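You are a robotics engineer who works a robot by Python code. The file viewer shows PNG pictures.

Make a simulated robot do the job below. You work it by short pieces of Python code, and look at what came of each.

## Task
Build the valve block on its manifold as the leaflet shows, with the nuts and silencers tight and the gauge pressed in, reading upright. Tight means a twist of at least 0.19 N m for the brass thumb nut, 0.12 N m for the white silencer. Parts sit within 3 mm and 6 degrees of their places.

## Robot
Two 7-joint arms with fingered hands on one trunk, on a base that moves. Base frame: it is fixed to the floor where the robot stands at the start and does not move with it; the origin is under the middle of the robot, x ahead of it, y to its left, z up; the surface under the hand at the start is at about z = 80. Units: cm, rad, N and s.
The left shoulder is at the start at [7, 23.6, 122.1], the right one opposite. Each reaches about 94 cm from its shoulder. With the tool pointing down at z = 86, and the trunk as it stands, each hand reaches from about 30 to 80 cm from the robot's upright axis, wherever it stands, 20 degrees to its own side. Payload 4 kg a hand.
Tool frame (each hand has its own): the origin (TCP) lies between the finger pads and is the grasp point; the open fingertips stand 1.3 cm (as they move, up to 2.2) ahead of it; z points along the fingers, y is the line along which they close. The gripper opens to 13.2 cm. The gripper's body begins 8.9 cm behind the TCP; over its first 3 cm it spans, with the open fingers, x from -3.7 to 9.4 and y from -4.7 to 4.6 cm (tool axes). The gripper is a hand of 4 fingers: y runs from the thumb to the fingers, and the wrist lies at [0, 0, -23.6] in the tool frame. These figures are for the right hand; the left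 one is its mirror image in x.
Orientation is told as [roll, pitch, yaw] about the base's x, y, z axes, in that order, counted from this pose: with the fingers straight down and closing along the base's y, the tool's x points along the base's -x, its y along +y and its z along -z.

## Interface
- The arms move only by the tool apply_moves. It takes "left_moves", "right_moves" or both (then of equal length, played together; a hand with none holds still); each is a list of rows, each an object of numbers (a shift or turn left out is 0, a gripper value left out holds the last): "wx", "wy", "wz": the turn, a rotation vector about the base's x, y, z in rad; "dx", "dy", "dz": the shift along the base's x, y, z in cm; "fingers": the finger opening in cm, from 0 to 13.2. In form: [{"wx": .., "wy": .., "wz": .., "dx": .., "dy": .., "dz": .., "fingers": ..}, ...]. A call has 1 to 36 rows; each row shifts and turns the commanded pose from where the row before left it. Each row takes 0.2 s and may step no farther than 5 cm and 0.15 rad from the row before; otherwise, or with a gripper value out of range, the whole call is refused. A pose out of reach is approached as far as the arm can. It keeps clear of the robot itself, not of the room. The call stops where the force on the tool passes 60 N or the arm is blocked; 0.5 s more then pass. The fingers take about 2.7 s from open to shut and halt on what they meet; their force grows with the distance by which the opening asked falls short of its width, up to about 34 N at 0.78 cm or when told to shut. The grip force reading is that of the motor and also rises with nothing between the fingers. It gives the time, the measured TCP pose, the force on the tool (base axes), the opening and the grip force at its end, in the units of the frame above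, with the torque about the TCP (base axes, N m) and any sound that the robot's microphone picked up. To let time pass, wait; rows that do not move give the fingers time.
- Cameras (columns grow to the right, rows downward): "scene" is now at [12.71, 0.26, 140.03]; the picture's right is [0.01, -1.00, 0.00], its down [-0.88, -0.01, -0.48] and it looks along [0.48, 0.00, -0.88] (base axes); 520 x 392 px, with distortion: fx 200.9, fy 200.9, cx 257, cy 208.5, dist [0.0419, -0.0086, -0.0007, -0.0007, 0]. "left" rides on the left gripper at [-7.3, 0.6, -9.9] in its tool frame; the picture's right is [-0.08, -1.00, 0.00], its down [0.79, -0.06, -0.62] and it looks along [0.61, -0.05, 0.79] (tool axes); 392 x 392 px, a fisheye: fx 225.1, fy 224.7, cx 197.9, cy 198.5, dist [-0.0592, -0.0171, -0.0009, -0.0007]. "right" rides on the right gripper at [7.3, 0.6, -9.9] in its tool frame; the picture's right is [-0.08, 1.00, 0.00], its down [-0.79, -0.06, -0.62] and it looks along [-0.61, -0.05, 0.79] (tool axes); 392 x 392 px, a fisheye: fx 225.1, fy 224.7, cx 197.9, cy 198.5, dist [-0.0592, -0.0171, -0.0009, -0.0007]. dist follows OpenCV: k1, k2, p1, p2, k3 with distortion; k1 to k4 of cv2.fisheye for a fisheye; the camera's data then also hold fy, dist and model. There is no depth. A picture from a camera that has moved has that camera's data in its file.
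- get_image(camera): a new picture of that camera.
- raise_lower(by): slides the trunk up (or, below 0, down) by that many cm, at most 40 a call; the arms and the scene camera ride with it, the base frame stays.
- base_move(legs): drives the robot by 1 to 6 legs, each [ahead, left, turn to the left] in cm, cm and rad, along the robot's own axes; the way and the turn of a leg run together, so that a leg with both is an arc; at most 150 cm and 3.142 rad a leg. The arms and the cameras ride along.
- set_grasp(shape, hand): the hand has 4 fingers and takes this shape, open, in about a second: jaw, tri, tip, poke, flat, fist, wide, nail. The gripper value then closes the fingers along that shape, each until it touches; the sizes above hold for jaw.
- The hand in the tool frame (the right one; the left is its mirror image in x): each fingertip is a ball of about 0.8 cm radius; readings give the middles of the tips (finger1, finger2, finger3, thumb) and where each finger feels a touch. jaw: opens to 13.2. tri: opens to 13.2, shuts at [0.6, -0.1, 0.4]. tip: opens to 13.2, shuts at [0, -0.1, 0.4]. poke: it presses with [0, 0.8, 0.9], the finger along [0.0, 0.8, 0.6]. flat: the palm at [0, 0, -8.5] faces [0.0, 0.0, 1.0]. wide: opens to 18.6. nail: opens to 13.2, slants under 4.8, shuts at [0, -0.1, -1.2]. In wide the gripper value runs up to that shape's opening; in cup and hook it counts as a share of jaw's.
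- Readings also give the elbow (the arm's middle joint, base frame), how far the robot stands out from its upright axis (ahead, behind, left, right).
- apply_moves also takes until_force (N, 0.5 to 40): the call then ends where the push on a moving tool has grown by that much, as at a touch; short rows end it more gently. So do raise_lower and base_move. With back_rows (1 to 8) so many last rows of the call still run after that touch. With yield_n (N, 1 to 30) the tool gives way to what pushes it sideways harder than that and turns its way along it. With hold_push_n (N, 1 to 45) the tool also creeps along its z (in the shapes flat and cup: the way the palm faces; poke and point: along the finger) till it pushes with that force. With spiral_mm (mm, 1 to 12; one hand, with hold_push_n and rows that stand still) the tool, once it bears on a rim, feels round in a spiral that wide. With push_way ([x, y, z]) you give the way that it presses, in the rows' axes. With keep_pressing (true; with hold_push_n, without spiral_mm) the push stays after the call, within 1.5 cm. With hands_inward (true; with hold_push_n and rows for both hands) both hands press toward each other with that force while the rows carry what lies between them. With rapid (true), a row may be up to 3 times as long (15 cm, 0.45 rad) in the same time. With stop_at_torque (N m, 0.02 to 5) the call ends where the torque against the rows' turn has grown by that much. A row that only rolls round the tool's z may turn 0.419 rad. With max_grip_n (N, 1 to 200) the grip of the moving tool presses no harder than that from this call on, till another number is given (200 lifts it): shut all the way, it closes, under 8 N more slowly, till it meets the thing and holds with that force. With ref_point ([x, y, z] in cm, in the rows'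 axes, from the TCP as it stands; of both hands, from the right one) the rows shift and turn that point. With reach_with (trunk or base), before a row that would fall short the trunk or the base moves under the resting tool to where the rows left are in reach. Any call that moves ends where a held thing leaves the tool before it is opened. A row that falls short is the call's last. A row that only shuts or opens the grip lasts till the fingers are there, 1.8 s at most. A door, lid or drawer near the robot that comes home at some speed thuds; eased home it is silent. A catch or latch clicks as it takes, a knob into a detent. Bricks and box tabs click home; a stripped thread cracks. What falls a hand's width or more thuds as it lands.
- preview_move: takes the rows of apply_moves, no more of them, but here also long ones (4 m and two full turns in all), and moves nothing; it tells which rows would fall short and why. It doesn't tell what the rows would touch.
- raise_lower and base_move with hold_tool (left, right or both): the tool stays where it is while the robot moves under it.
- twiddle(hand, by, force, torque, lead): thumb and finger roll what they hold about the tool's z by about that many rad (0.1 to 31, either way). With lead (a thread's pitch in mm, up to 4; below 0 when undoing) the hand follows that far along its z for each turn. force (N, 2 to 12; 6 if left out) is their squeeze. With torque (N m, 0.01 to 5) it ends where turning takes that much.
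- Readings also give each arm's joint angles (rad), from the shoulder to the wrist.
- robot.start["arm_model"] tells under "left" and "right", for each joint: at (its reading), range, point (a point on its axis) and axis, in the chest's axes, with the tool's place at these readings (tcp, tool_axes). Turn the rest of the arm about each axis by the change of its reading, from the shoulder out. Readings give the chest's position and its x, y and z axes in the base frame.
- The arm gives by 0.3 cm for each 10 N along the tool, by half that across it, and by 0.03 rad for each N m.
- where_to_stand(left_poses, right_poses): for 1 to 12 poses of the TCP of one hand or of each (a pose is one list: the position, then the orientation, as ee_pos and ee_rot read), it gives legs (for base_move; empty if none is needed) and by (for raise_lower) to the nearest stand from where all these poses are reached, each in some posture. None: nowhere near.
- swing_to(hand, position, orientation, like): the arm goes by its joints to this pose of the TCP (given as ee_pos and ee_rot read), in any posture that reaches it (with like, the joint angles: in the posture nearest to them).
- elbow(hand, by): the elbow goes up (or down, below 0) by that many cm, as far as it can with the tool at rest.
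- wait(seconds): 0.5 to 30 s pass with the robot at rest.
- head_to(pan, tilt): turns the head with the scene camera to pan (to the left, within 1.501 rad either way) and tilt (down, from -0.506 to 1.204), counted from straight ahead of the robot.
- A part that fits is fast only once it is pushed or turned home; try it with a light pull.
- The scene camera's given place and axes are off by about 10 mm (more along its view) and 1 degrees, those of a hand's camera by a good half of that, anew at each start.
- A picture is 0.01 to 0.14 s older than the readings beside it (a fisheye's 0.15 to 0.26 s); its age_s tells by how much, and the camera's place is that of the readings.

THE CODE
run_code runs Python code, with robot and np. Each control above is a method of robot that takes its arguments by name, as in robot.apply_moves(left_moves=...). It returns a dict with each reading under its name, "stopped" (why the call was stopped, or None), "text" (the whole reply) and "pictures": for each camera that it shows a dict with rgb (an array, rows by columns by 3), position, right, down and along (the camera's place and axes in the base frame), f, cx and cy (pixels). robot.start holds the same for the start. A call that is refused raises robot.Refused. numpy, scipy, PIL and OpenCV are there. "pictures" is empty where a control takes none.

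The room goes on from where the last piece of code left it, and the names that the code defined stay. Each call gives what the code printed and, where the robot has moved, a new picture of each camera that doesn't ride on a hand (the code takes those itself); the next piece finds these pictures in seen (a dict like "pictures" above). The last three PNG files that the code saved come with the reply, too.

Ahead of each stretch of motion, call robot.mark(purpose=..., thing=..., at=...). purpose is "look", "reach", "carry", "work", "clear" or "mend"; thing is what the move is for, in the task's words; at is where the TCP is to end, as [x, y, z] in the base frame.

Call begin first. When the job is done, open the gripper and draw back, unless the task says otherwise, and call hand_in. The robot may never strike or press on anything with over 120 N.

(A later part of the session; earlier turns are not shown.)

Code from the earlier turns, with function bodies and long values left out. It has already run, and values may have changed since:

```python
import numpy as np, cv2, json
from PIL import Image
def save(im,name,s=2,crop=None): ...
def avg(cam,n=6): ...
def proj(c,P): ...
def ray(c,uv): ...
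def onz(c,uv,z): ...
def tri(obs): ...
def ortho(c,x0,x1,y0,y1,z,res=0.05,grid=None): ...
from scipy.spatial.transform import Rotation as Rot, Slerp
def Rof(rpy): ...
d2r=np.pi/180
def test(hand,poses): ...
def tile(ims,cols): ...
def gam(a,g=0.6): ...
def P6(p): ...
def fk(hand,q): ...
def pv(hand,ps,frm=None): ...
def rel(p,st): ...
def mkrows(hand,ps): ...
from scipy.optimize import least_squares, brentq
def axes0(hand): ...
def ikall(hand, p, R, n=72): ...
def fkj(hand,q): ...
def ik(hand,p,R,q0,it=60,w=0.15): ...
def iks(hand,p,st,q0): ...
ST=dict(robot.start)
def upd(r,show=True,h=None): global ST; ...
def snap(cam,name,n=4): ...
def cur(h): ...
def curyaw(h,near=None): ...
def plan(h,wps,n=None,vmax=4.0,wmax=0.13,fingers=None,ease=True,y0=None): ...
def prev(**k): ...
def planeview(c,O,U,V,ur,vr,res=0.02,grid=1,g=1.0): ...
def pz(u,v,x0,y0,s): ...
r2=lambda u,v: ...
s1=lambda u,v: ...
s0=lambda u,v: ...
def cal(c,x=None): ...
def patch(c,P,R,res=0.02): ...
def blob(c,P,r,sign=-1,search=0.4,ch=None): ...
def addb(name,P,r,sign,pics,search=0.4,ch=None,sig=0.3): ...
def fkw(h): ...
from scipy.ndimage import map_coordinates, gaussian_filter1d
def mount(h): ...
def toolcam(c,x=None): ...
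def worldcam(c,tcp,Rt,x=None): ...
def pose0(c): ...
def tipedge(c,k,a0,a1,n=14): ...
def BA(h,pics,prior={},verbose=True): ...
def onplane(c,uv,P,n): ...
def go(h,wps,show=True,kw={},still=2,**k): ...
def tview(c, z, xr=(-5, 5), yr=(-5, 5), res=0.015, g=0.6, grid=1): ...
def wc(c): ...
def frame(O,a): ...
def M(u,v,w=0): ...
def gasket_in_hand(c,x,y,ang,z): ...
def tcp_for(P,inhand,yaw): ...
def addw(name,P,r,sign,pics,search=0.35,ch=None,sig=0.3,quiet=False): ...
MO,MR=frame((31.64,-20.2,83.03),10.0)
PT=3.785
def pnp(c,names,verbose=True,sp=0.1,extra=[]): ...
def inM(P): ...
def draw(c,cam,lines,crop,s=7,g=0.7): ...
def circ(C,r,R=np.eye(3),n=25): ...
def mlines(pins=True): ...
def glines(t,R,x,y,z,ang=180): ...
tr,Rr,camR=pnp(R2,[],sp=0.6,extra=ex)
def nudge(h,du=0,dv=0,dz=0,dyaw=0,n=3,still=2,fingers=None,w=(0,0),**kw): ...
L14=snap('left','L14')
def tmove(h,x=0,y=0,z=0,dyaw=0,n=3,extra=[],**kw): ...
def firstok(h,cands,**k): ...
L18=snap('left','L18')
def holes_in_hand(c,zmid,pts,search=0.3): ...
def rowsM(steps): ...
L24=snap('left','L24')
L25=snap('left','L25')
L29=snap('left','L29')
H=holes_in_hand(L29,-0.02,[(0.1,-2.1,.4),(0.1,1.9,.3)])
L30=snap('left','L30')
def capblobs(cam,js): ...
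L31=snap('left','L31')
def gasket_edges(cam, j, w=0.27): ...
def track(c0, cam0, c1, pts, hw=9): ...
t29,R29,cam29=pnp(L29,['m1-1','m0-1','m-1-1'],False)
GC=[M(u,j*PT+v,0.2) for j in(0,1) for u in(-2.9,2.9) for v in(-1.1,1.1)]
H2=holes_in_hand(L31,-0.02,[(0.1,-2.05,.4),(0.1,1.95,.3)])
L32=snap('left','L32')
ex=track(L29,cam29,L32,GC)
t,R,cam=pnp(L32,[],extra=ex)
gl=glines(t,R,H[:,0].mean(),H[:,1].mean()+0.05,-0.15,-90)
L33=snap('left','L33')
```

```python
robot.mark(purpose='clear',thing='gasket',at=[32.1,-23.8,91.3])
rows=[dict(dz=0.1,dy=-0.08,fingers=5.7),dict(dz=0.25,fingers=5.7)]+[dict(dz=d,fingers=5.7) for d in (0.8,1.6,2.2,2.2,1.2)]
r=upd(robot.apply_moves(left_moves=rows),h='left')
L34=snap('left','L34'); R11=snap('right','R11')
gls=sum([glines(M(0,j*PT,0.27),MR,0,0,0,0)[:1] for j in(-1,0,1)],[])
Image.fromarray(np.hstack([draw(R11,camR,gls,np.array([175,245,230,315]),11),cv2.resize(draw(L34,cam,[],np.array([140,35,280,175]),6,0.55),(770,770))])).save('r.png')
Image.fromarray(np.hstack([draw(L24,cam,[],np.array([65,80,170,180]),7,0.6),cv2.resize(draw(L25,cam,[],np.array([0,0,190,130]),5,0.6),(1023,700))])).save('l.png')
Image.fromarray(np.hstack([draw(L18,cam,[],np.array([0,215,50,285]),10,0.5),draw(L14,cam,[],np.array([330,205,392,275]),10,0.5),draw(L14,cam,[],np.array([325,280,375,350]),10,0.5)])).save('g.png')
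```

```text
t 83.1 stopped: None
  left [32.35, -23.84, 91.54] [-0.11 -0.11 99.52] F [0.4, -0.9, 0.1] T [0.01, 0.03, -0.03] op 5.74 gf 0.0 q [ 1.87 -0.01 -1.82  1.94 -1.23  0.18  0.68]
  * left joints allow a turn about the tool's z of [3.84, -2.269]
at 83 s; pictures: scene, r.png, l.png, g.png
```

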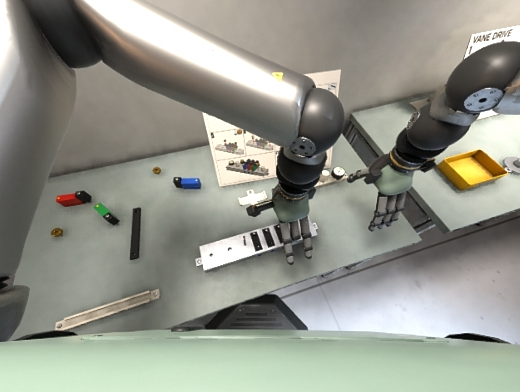

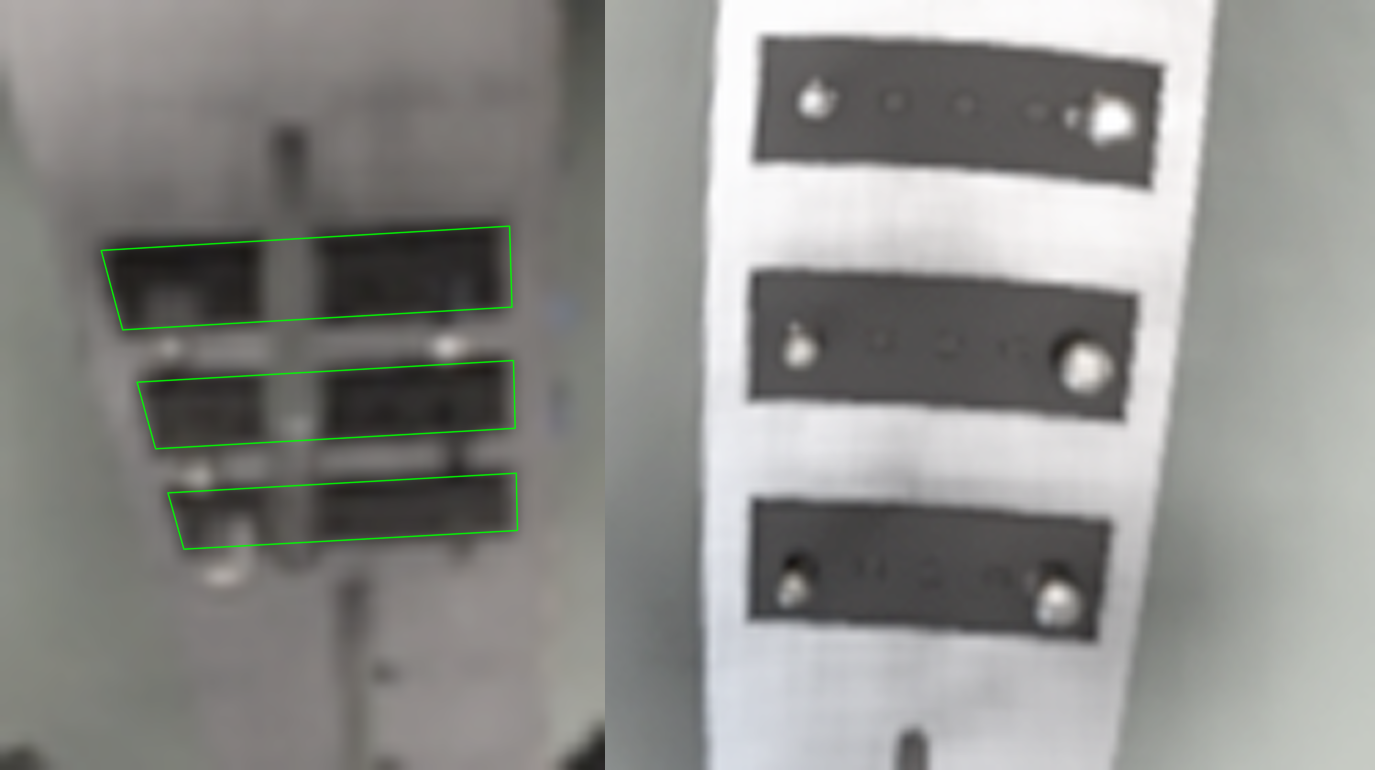

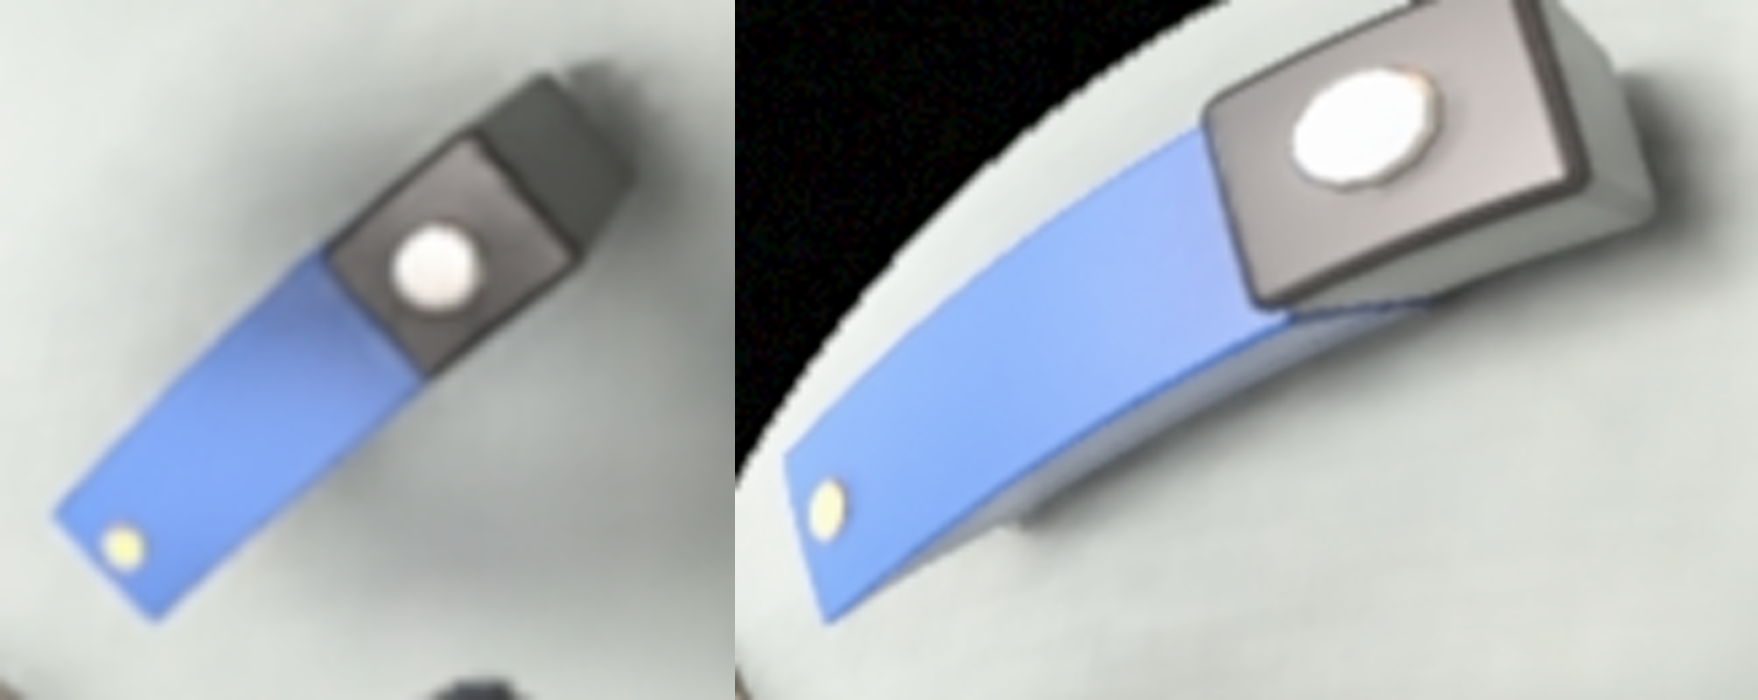

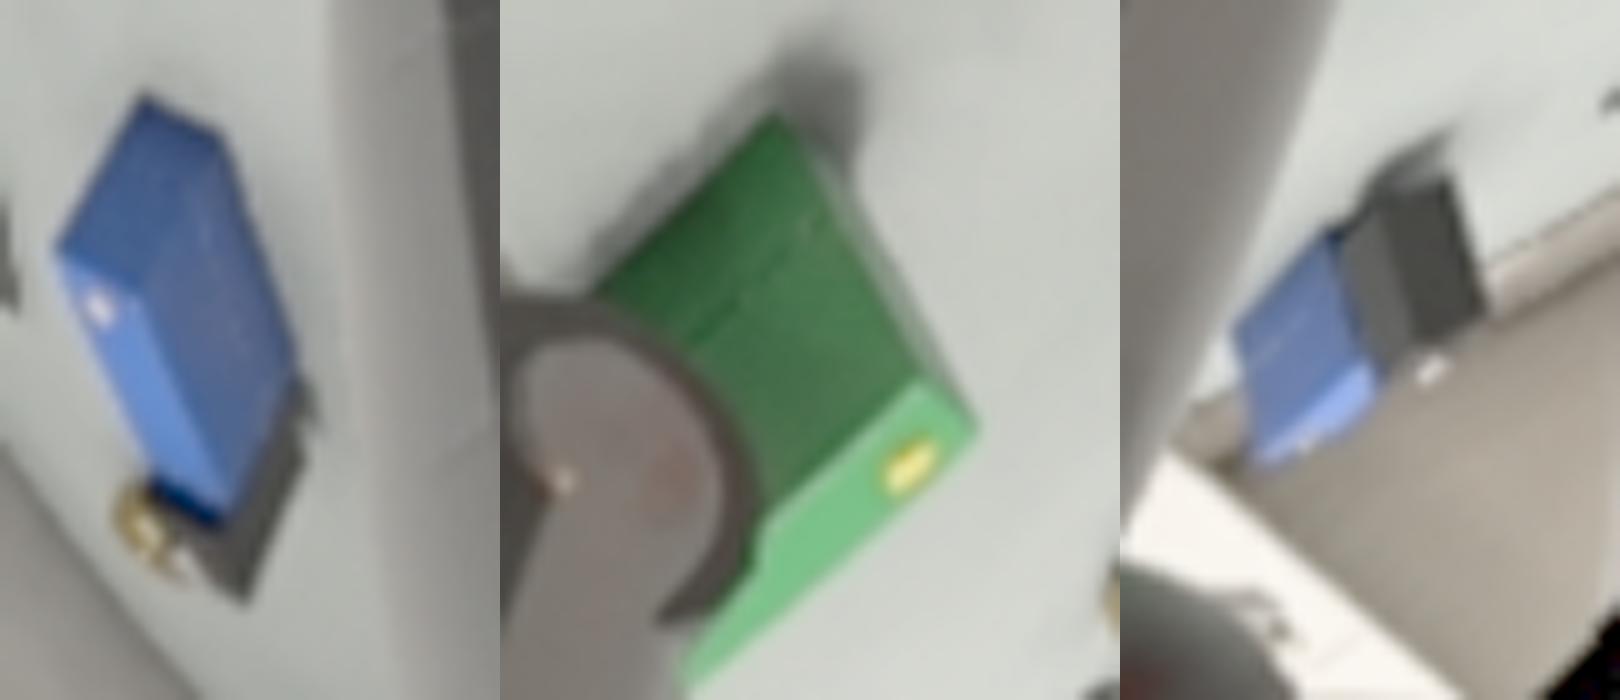

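```python
a=lambda u,v:(wc(L24),pz(u,v,65,80,7)); s25=1023/190
b=lambda u,v:(wc(L25),pz(u-735,v,0,0,s25)); c18=lambda u,v:(wc(L18),pz(u,v,0,215,10)); c14=lambda u,v:(wc(L14),pz(u-1120,v,325,280,10))
V={'topNear-':[a(52,515),b(784,457),c18(135,278)],'topNear+':[a(157,625),b(827,625),c18(55,248)],'led':[a(124,547),b(827,510),c18(99,305)],
'cap':[a(435,268),b(1365,127),c14(1433,372)],'solTopB-':[a(325,250),b(1203,108)],'solTopB+':[a(427,383),b(1258,310)],'solTopF+':[a(584,260),b(1590,183),c14(1425,345)],
'solBotF+':[a(637,178),b(1657,212),c14(1385,195)]}
for k,o in V.items():
    P,e=tri(o); print(k,P.round(2),np.array(e).tolist())
print(onz(wc(L18),[pz(146,93,0,215,10),pz(222,133,0,215,10)],80), onz(wc(L25),pz(1012-735,519,0,0,s25),80))
c=wc(L14); print(onz(c,pz(777-500,113,330,205,10),80))
```

```text
topNear- [53.69  0.11 83.22] [[-0.3, 0.0], [0.6, -0.5], [-0.2, -0.0]]
topNear+ [55.82  0.12 83.4 ] [[-0.2, -0.7], [0.7, -2.3], [-0.9, -0.3]]
led [54.84  0.84 83.55] [[0.0, -0.1], [0.3, -1.5], [-0.4, -0.2]]
cap [55.57  7.13 84.64] [[-0.1, 0.2], [-2.2, -1.6], [0.4, -0.5]]
solTopB- [54.47  6.06 83.97] [[-0.5, 0.4], [1.2, -0.4]]
solTopB+ [56.42  5.83 84.08] [[0.2, -0.1], [-0.4, 0.1]]
solTopF+ [56.22  7.88 83.96] [[-6.2, -2.5], [-12.1, -6.9], [4.4, -3.3]]
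solBotF+ [56.2   7.9  80.43] [[-4.4, -2.1], [-8.9, -5.2], [4.1, -3.0]]
[[5.54899708e+01 7.62681204e-02 8.00000000e+01]
 [5.36910722e+01 3.06882950e-01 8.00000000e+01]] [[55.95147555  0.19233575 80.        ]]
[[48.59095351 31.90289488 80.        ]]
at 83 s; pictures: none, as the robot has not moved
```

```python
def ikw(hand,p,q0):
    C=np.array(ST['chest axes']).T; O=np.array(ST['chest position'])
    return ik(hand,C.T@(np.array(p[:3])-np.array([0.27,0.25,-0.2])-O),C.T@Rof([0,0,p[3]*d2r]),q0)
for p,q7 in (((53.3,39.8,82.7,5.8),-2.9),((53.3,39.8,88,5.8),-2.9),((53.3,39.8,82.7,185.8),0),((46.1,28.4,82.7,134),0),((46.1,28.4,82.7,-46),-2.9),((55.2,4.1,82.7,173.4),0)):
    for q0 in ([1.5,1.1,-1.8,1.2,-1.2,0.1,q7],[0.8,1.1,-1.2,1.2,-1.2,0.1,q7],[0,1.3,-0.5,1.2,-.5,0.1,q7]):
        q,err,e,mg=ikw('left',p,q0); print(p,q.round(2),round(err,2),e.round(0),round(mg,2))
def pvl(ps,h='left',y0=None):
    c=cur(h)[0]; yaw=curyaw(h,y0); rows=[]
    for p in ps:
        rows.append(dict(dx=p[0]-c[0],dy=p[1]-c[1],dz=p[2]-c[2],wz=(p[3]-yaw)*d2r)); c=np.array(p[:3],float); yaw=p[3]
    print(robot.preview_move(**{h+'_moves':rows})['text'].split('\n')[0][:400])
pvl([(45,5,92,60),(52,30,90,20),(53.3,39.8,88,5.8),(53.3,39.8,82.7,5.8),(53.3,39.8,88,5.8)])
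```

```text
(53.3, 39.8, 82.7, 5.8) [ 1.68  1.21 -2.02  1.23 -1.25  0.15 -2.86] 0.0 [22. 55.  0.] 0.14
(53.3, 39.8, 82.7, 5.8) [ 1.65  1.21 -1.98  1.23 -1.26  0.14 -2.87] 0.0 [22. 55.  0.] 0.14
(53.3, 39.8, 82.7, 5.8) [ 1.63  1.21 -1.94  1.23 -1.27  0.13 -2.87] 0.0 [22. 55. -0.] 0.13
(53.3, 39.8, 88, 5.8) [ 1.84  1.23 -2.06  1.27 -1.36  0.16 -2.86] 0.0 [21. 55.  2.] 0.1
(53.3, 39.8, 88, 5.8) [ 1.83  1.23 -2.04  1.27 -1.37  0.15 -2.87] 0.0 [21. 55.  2.] 0.1
(53.3, 39.8, 88, 5.8) [ 1.81  1.23 -2.02  1.26 -1.38  0.15 -2.87] 0.0 [21. 55.  2.] 0.09
(53.3, 39.8, 82.7, 185.8) [ 1.53  1.22 -1.8   1.21 -1.32  0.08  0.24] 0.0 [21. 55. -1.] 0.15
(53.3, 39.8, 82.7, 185.8) [ 1.49  1.22 -1.74  1.2  -1.34  0.06  0.23] 0.0 [21. 55. -2.] 0.13
(53.3, 39.8, 82.7, 185.8) [ 1.45  1.22 -1.67  1.2  -1.35  0.04  0.22] 0.0 [21. 55. -2.] 0.11
(46.1, 28.4, 82.7, 134) [ 1.49  1.35 -1.74  1.79 -1.34 -0.07 -0.23] 0.0 [17. 56. -1.] 0.13
(46.1, 28.4, 82.7, 134) [ 1.41  1.35 -1.64  1.78 -1.36 -0.08 -0.23] 0.0 [17. 57. -2.] 0.11
(46.1, 28.4, 82.7, 134) [ 1.33  1.35 -1.54  1.78 -1.38 -0.1  -0.24] 0.0 [17. 57. -2.] 0.09
(46.1, 28.4, 82.7, -46) [ 1.95  1.29 -2.3   1.81 -1.19  0.02 -3.  ] 9.62 [18. 56.  2.] 0.0
(46.1, 28.4, 82.7, -46) [ 1.9   1.3  -2.23  1.81 -1.21  0.01 -3.  ] 9.84 [18. 56.  2.] 0.0
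(46.1, 28.4, 82.7, -46) [ 1.82  1.32 -2.13  1.8  -1.24 -0.01 -3.  ] 10.15 [18. 56.  1.] 0.0
(55.2, 4.1, 82.7, 173.4) [ 1.65  0.66 -1.96  1.57 -1.23  0.06  0.93] 0.0 [36. 42.  1.] 0.23
(55.2, 4.1, 82.7, 173.4) [ 1.65  0.66 -1.96  1.57 -1.23  0.06  0.93] 0.0 [36. 42.  1.] 0.23
(55.2, 4.1, 82.7, 173.4) [ 1.65  0.66 -1.95  1.57 -1.24  0.06  0.93] 0.0 [36. 42.  1.] 0.23
every row is in reach
at 83 s; pictures: scene
```

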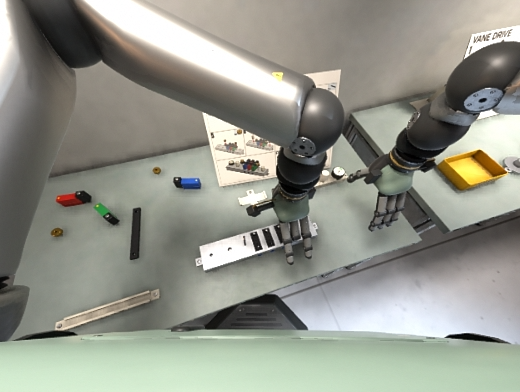

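```python
robot.mark(purpose='reach',thing='green valve',at=[46.3,28.65,82.8])
upd(robot.set_grasp(shape='tip',hand='left'),False)
wp=firstok('left',[[(41,-8,92.5,110),(46,17,90,126),(46.3,28.65,87,133.7)]],y0=100)
r=go('left',wp,y0=100,fingers=9.8); print(r['left_fingertips'])
L35=snap('left','L35'); save(gam(L35['rgb'],0.7),'l.png',3)
Image.fromarray(tview(L35,pose0(L35)[0][2]-83.4,(-5,5),(-6,6),0.0125)).save('g.png'); print(pose0(L35)[0])
```

```text
0 ok 18
t 89.4 stopped: None
  left [46.25, 28.59, 86.9] [  0.34   0.   133.44] F [-0.3, -0.2, -0.1] T [0.01, 0.01, 0.02] op 9.8 gf 0.1 q [ 2.    1.32 -2.22  1.84 -1.32  0.04 -0.18]
  * left_mean force [-0.2, 0.12, -0.18]
  * right_mean force [0.08, 0.17, 0.09]
  * left joints allow a turn about the tool's z of [2.793, -3.142]
[[-2.31, 9.87, -0.89], [0.02, 5.59, 0.46], [2.29, 9.79, -0.77], [0.0, -5.93, 0.41]]
[46.27323447 28.55132481 86.93892272]
at 89 s; pictures: scene, l.png, g.png
```

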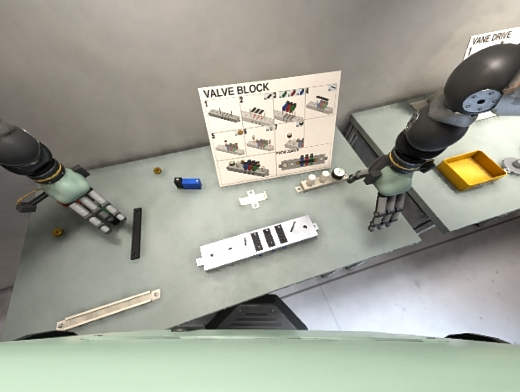

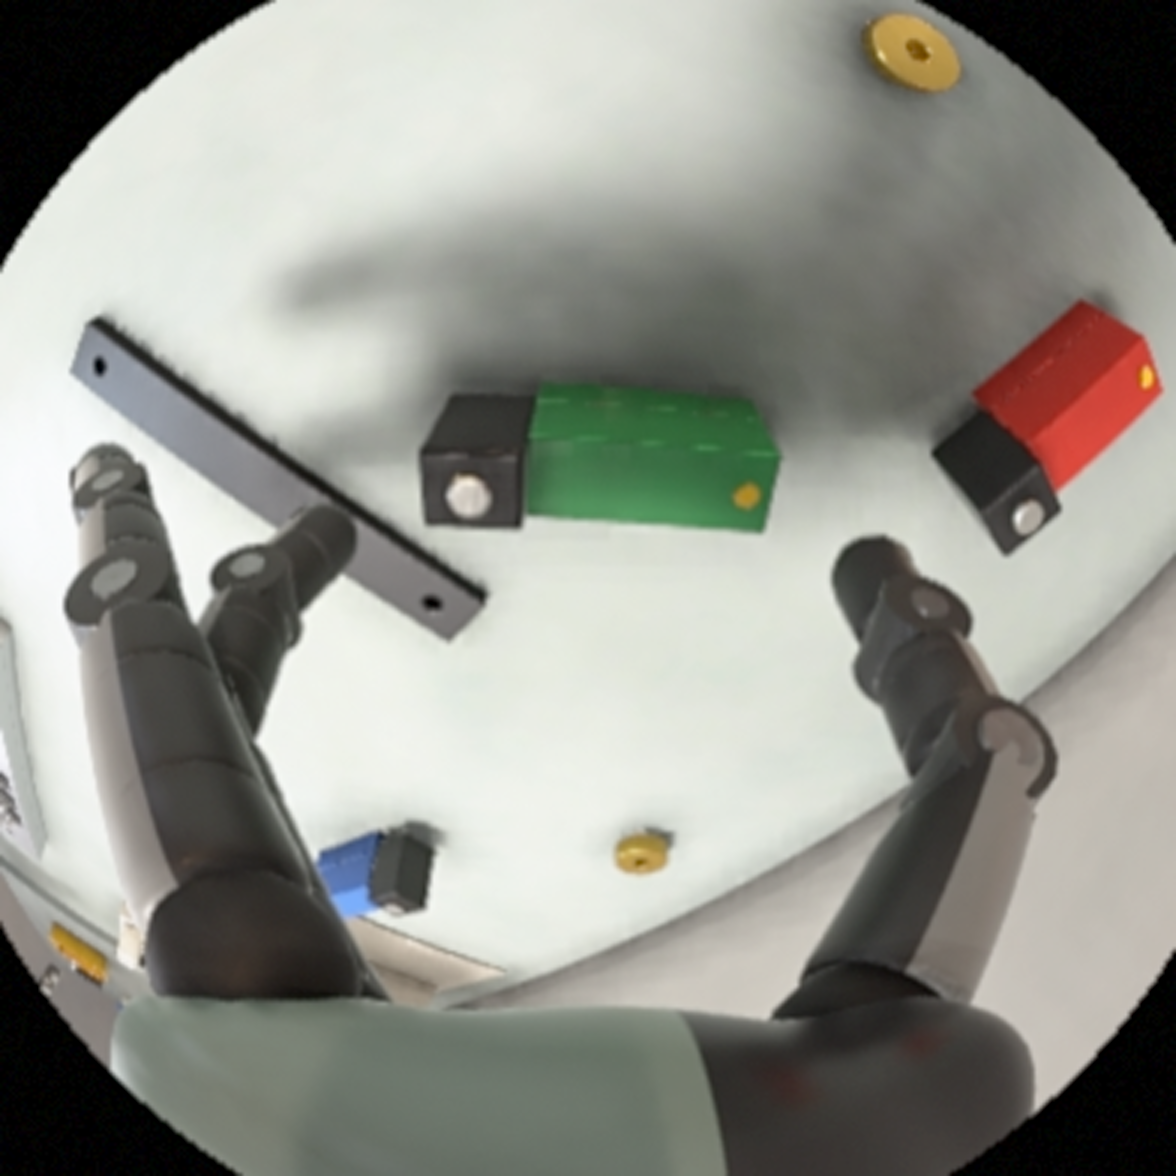

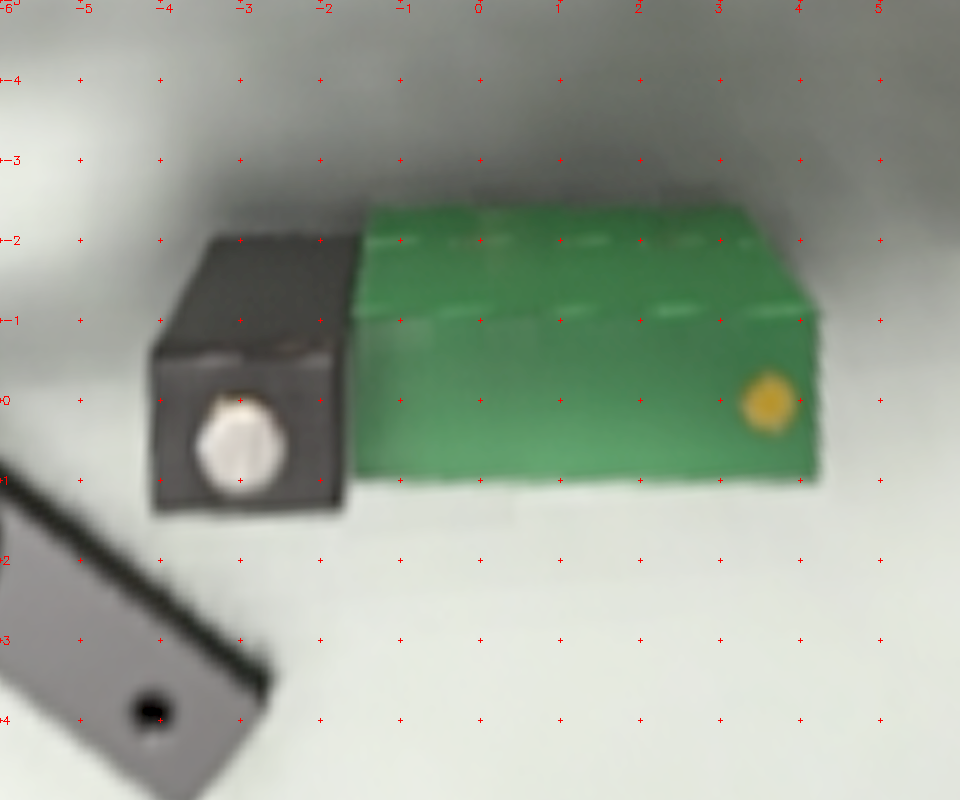

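```python
R=cur('left')[1]; d=R[:,0]*-0.08+R[:,1]*-0.05
rows=[dict(dx=float(d[0]*f),dy=float(d[1]*f),dz=-4.05*f,fingers=9.3) for f in (0.2,0.3,0.3,0.2)]+[dict(fingers=9.3)]
r=upd(robot.apply_moves(left_moves=rows),h='left')
L36=snap('left','L36')
Image.fromarray(tview(L36,pose0(L36)[0][2]-83.43,(-5,5),(-6,6),0.0125)).save('g.png'); print(pose0(L36)[0],r['left_fingertips'])
```

```text
t 90.8 stopped: None
  left [46.09, 28.61, 82.89] [3.4000e-01 1.1000e-01 1.3344e+02] F [0.3, 0.2, 0.3] T [-0.01, 0.04, -0.03] op 9.14 gf 0.0 q [ 1.9   1.31 -2.24  1.81 -1.21  0.   -0.2 ]
  * left joints allow a turn about the tool's z of [2.793, -3.142]
[46.1352971  28.60714516 82.78987325] [[-2.3, 10.17, -1.32], [-0.06, 5.35, 0.47], [2.26, 10.2, -1.24], [-0.09, -5.55, 0.44]]
at 91 s; pictures: scene, g.png
```

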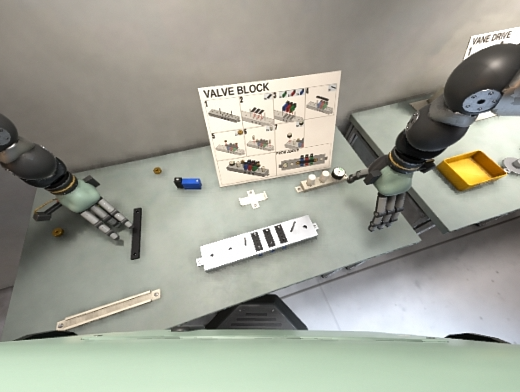

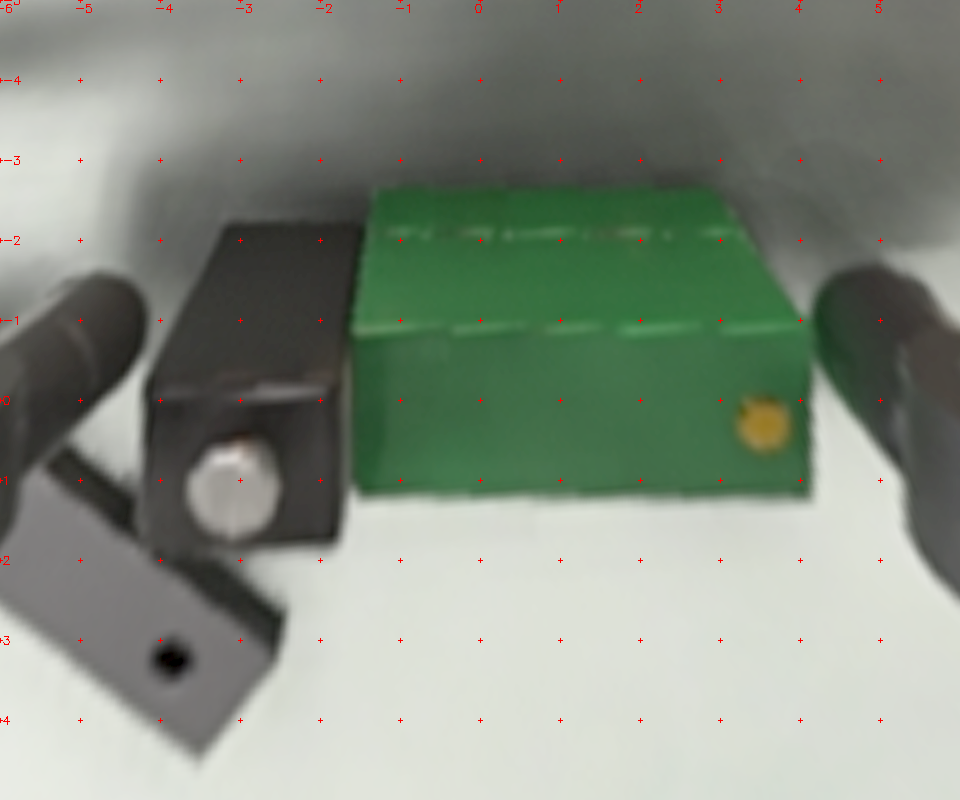

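```python
VD=dict(L=2.9,W=1.1,H=3.4,Ls=2.2,Ws=1.0,w0=0.5,H2=4.2)
def vedges(D,s):
    # s=+1 if the camera is on the +v side. (p0,p1,kind,inside point)
    L,W,H,Ls,Ws,w0,H2=[D[k] for k in('L','W','H','Ls','Ws','w0','H2')]; E=L+Ls
    return [((-L,s*W,0),(L,s*W,0),'c',(0,s*W,1)),((-L,-s*W,H),(L,-s*W,H),'c',(0,0,H)),((-L,-W,H),(-L,W,H),'c',(0,0,H)),((-L,s*W,0),(-L,s*W,H),'c',(0,s*W,1.5)),
            ((L,s*W,0.7),(L,s*W,H),'c',(0,s*W,1.5)),((L,s*Ws,w0),(E,s*Ws,w0),'k',(L+1,s*Ws,2)),((L,-s*Ws,H2),(E,-s*Ws,H2),'k',(L+1,0,H2)),((E,-Ws,H2),(E,Ws,H2),'k',(L+1,0,H2)),((E,s*Ws,w0),(E,s*Ws,H2),'k',(L+1,s*Ws,2))]
def vlines(O,R,D=None,col=(0,255,255)):
    D=D or VD; L,W,H,Ls,Ws,w0,H2=[D[k] for k in('L','W','H','Ls','Ws','w0','H2')]; out=[]
    for (a,b,w,z0,z1) in ((-L,L,W,0,H),(L,L+Ls,Ws,w0,H2)):
        for z in(z0,z1): out.append([(a,-w,z),(b,-w,z),(b,w,z),(a,w,z),(a,-w,z)])
        for x in(a,b):
            for y in(-w,w): out.append([(x,y,z0),(x,y,z1)])
    res=[]
    for l in out:
        l=np.array(l,float); l=np.concatenate([np.linspace(p,q,8) for p,q in zip(l[:-1],l[1:])]); res.append((O+l@R.T,col))
    return res
def chan(c,kind,color):
    a=c['rgb'].astype(float)
    if kind=='k': return -a.mean(2)
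    i={'red':0,'green':1,'blue':2}[color]; return a[...,i]-(a.sum(2)-a[...,i])/2
def findedges(c,cam,O,R,edges,color,sr,n=9,skip=()):
    out=[]
    for k,(p0,p1,kind,pin) in enumerate(edges):
        if k in skip: continue
        g=chan(c,kind,color); p0,p1=np.array(p0,float),np.array(p1,float); ui=proj(cam,O+R@np.array(pin,float))[0]
        for f in np.linspace(0.12,0.88,n):
            P=O+R@(p0+f*(p1-p0)); uv=proj(cam,P)[0]; tv=proj(cam,P+0.01*R@(p1-p0))[0]-uv; tv/=np.linalg.norm(tv); nv=np.array([-tv[1],tv[0]])
            if nv@(ui-uv)<0: nv=-nv
            ts=np.arange(-sr-2,sr+2.01,0.1); pr=sum(map_coordinates(g,[uv[1]+ts*nv[1]+o*tv[1],uv[0]+ts*nv[0]+o*tv[0]],order=1) for o in(-1,0,1))/3
            d=gaussian_filter1d(pr,7,order=1)[20:-20]; i=d.argmax()
            if d[i]*10>2.0 and 0<i<len(d)-1: out.append((k,f,uv+ts[20+i]*nv,nv))
    return out
def eres(cam,O,R,edges,E):
    if not E: return np.zeros(0)
    P=np.array([O+R@(np.array(edges[k][0])+f*(np.array(edges[k][1])-np.array(edges[k][0]))) for k,f,_,_ in E])
    return ((proj(cam,P)-np.array([e[2] for e in E]))*np.array([e[3] for e in E])).sum(1)
def fitvalve(c,cam,O,R,color,sig_p=(0.5,0.5,0.5),sig_r=(0.05,0.05,0.05),skip=(),verbose=True):
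    s=np.sign((R.T@(cam['position']-O))[1]); ed=vedges(VD,s); x=np.zeros(6)
    pose=lambda x:(O+x[:3],R@Rot.from_rotvec(x[3:]).as_matrix())
    for sr in(6,3,2):
        E=findedges(c,cam,*pose(x),ed,color,sr,skip=skip)
        x=least_squares(lambda x:np.r_[eres(cam,*pose(x),ed,E)/0.6,x[:3]/sig_p,x[3:]/sig_r],x,loss='soft_l1',x_scale='jac').x
    e=eres(cam,*pose(x),ed,E)
    if verbose: print('valve O',pose(x)[0].round(2),'rot',(x[3:]/d2r).round(2),[(k,round(float(np.mean([a for a,b in zip(e,E) if b[0]==k])),1)) for k in sorted({b[0] for b in E})])
    return pose(x)
# joint fit of the sizes, valve standing on the table in L35, L36
Ow,Rw=frame((47.25,29.55,80),-136.4); pics=[L35,L36]; base=[pose0(c) for c in pics]; keys=['H','Ls','Ws','w0','H2','L','W']
def un(x):
    D=dict(VD); D.update(zip(keys,x[3:10])); O,R=frame((x[0],x[1],80),x[2])
    return D,O,R,[worldcam(c,b[0]+x[10+4*i:13+4*i],Rot.from_euler('z',x[13+4*i]).as_matrix()@b[1]) for i,(c,b) in enumerate(zip(pics,base))]
x=np.r_[47.25,29.55,-136.4,[VD[k] for k in keys],np.zeros(8)]; x0=x.copy()
for sr in(7,3,2):
    D,O,R,cs=un(x); s=np.sign((R.T@(cs[0]['position']-O))[1]); Es=[findedges(c,cm,O,R,vedges(D,s),'green',sr) for c,cm in zip(pics,cs)]
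    def f(x):
        D,O,R,cs=un(x); return np.concatenate([eres(cm,O,R,vedges(D,s),E)/0.5 for cm,E in zip(cs,Es)]+[x[10:]/np.tile([.07,.07,.07,.004],2),(x[3:10]-x0[3:10])/[.5,.5,.1,.5,.5,.02,.02]])
    x=least_squares(f,x,loss='soft_l1',x_scale='jac').x
D,O,R,cs=un(x); print({k:round(v,2) for k,v in D.items()},O.round(2),x[2].round(1),x[10:].round(3),np.abs(f(x)).mean())
t=base[1][0]+x[14:17]; print('body centre in tool',(base[1][1].T@(O-t)).round(2))
Image.fromarray(np.vstack([draw(c,cm,vlines(O,R,D),np.array(cr),7,0.7) for c,cm,cr in zip(pics,cs,([110,115,290,190],[110,140,290,240]))])).save('l.png')
```

```text
{'L': np.float64(2.88), 'W': np.float64(1.09), 'H': np.float64(3.44), 'Ls': np.float64(2.33), 'Ws': np.float64(0.95), 'w0': np.float64(0.76), 'H2': np.float64(4.31)} [47.17 29.42 80.  ] -136.5 [ 0.028 -0.078 -0.011  0.001 -0.028  0.078  0.108 -0.001] 0.37657143117683156
body centre in tool [ 0.19 -1.29  2.89]
at 91 s; pictures: l.png
```

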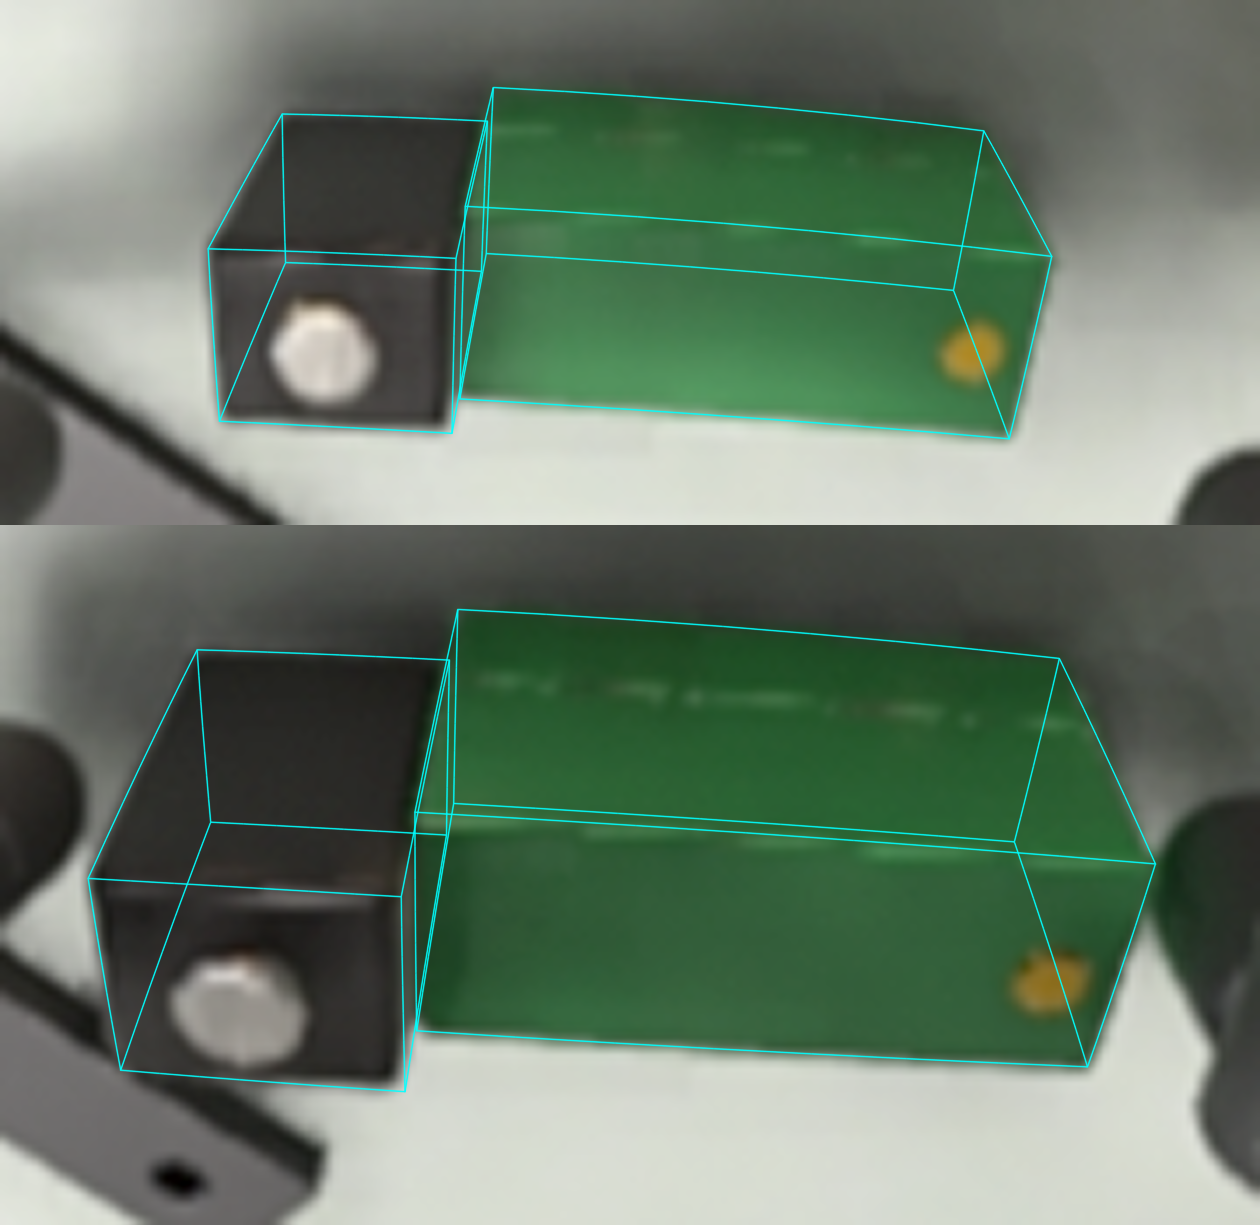

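```python
VD.update({k:float(v) for k,v in D.items()})
R=cur('left')[1]; d=R[:,0]*0.17
r=upd(robot.apply_moves(left_moves=[dict(dx=float(d[0]),dy=float(d[1])),dict(dx=0.0),dict(fingers=7.0),dict(fingers=7.0)],max_grip_n=16),h='left'); print(r['left_fingertips'])
robot.mark(purpose='carry',thing='green valve',at=[32.4,-23.7,86.2])
r=upd(robot.apply_moves(left_moves=[dict(dz=0.5),dict(dz=1.0),dict(dz=1.0),dict(dz=0.0),dict(dz=0.0)]),h='left'); print(r['left_fingertips'])
L37=snap('left','L37')
RV=np.array([[0,1,0],[1,0,0],[0,0,-1.]])
tc=toolcam(L37); Ov,Rv=fitvalve(L37,tc,np.array([0,-1.3,2.9]),RV,'green')
Image.fromarray(draw(L37,tc,vlines(Ov,Rv),np.array([100,130,300,245]),7,0.7)).save('l.png')
```

```text
t 92.7 stopped: None
  left [46.17, 28.53, 82.92] [3.4000e-01 1.1000e-01 1.3338e+02] F [0.0, -0.1, 0.1] T [0.02, -0.02, -0.02] op 7.53 gf 15.8 q [ 1.9   1.3  -2.24  1.81 -1.21  0.01 -0.2 ]
  * left_mean force [0.03, 0.01, -0.1]
  * left_touch [None, [-0.01, 4.03, 0.5], None, [0.02, -4.22, 0.29]]
  * right_mean force [-0.07, -0.07, 0.07]
  * left joints allow a turn about the tool's z of [2.793, -3.142]
[[-2.24, 8.9, -0.21], [0.01, 4.49, 0.48], [2.27, 8.89, -0.1], [-0.03, -4.74, 0.31]]
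t 93.9 stopped: None
  left [46.19, 28.65, 85.58] [4.6000e-01 1.1000e-01 1.3344e+02] F [0.5, -0.7, -1.1] T [-0.01, 0.0, 0.01] op 7.54 gf 15.8 q [ 1.95  1.33 -2.2   1.83 -1.29  0.02 -0.19]
  * left_mean force [-0.27, -0.45, -0.84]
  * left_touch [None, [-0.06, 4.03, 0.51], None, [0.03, -4.14, 0.33]]
  * right_mean force [0.36, 0.21, -0.15]
  * left joints allow a turn about the tool's z of [2.793, -3.142]
[[-2.37, 7.86, 0.28], [0.01, 4.49, 0.48], [2.29, 8.79, -0.06], [-0.03, -4.74, 0.31]]
valve O [-0.02 -1.23  2.98] rot [-0.56 -0.11 -0.04] [(0, -0.0), (1, -0.1), (2, 0.3), (3, -0.1), (4, 0.1), (5, -0.0), (6, 0.0), (7, 0.1), (8, -0.2)]
at 94 s; pictures: scene, l.png
```

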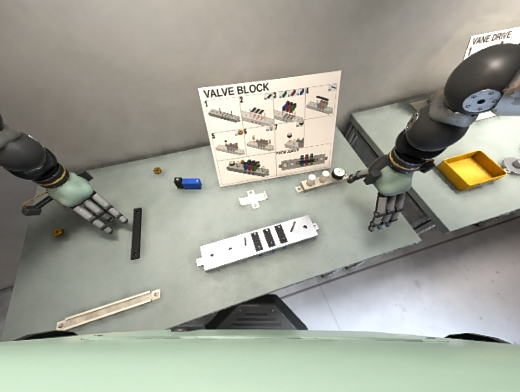

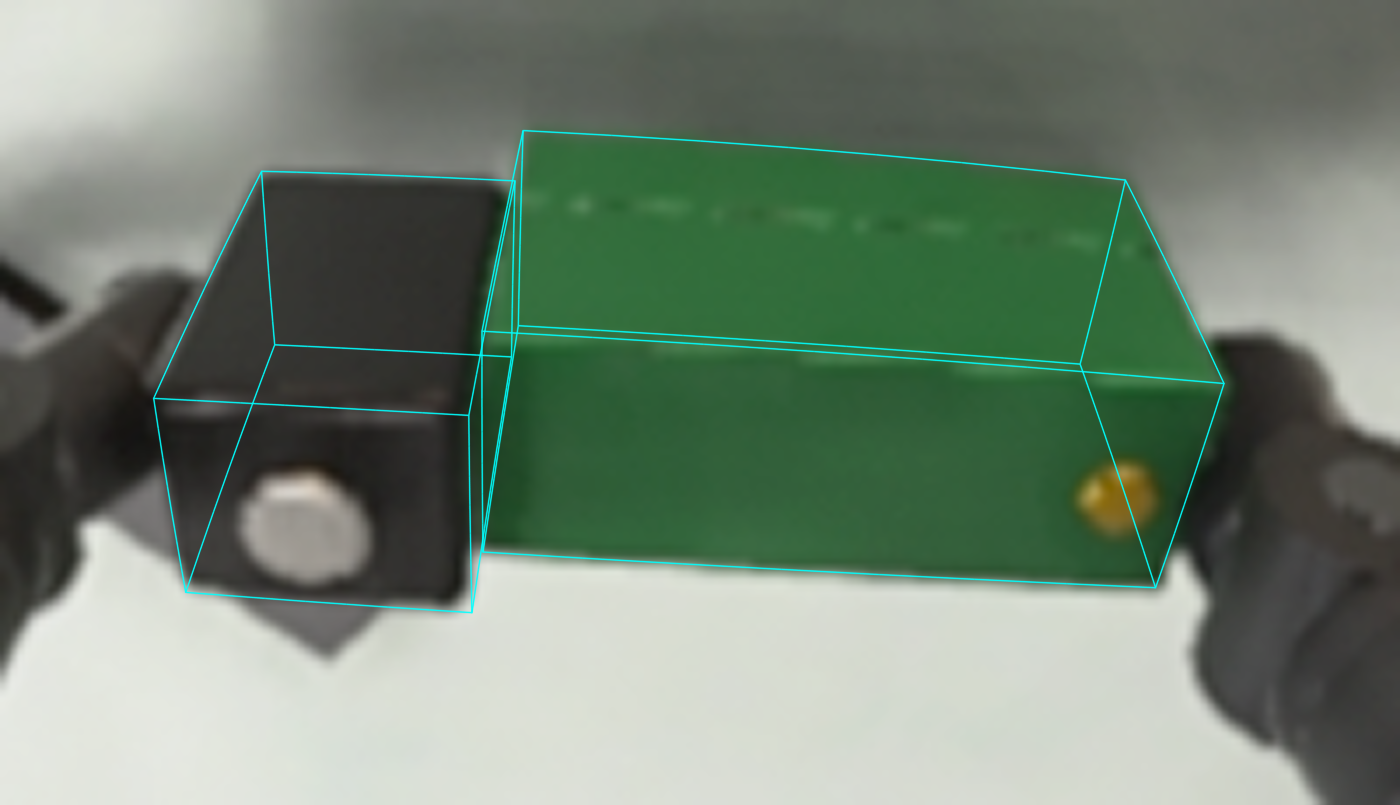

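```python
T=tcp_for(M(0,-PT,2.3),Ov,-80); print(T)
wp=firstok('left',[[(45,16,88,80),(43,0,92,10),(37,-17,94,-58),(T[0],T[1],93,-80),(T[0],T[1],T[2],-80)]],y0=133,ease=False,wmax=0.135,vmax=3.0)
r=go('left',wp,y0=133,ease=False,wmax=0.135,vmax=3.0,still=3); print(r['left_fingertips'])
L38=snap('left','L38'); R12=snap('right','R12'); save(gam(L38['rgb'],0.7),'l.png',3); save(gam(R12['rgb'],0.8),'r.png',8,(150,230,270,350))
```

```text
[ 33.40959637 -23.70943295  88.31316604]
0 ok 34
Traceback (most recent call last):
  File "code70", line 4, in <module>
    r=go('left',wp,y0=133,ease=False,wmax=0.135,vmax=3.0,still=3); print(r['left_fingertips'])
  File "code24", line 5, in go
    return upd(robot.apply_moves(**{h+'_moves':rows},**kw),show,h)
               ~~~~~~~~~~~~~~~~~^^^^^^^^^^^^^^^^^^^^^^^^^^
Refused: the rows must be a list of 1 to 36 entries
at 94 s; pictures: scene
```

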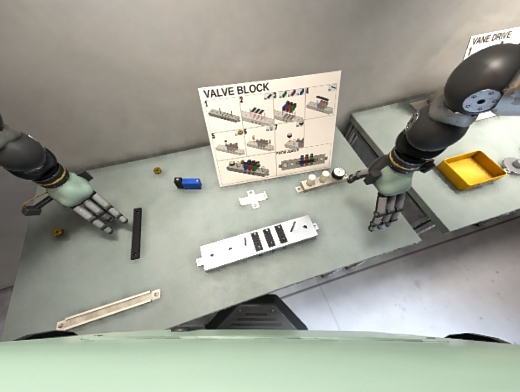

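```python
r=go('left',wp,y0=133,ease=False,wmax=0.135,vmax=3.0,still=2); print(r['left_fingertips'])
L38=snap('left','L38'); R12=snap('right','R12'); save(gam(L38['rgb'],0.7),'l.png',3); save(gam(R12['rgb'],0.8),'r.png',8,(150,230,270,350))
```

```text
t 102.0 stopped: None
  left [33.46, -23.75, 88.26] [ -0.4    0.17 -79.53] F [0.3, -0.4, -1.0] T [-0.01, -0.05, 0.02] op 8.18 gf 16.5 q [ 1.92 -0.04 -1.99  1.91 -1.05  0.19 -2.46]
  * left_mean force [-0.01, 0.0, -1.33]
  * left_touch [None, [-0.06, 4.09, 0.46], None, [-0.03, -4.03, 0.45]]
  * right_mean force [0.12, -0.06, -0.24]
  * left joints allow a turn about the tool's z of [0.698, -5.585]
[[-2.35, 7.78, 0.43], [0.03, 4.59, 0.53], [2.29, 8.79, -0.06], [-0.03, -4.74, 0.31]]
at 102 s; pictures: scene, l.png, r.png
```

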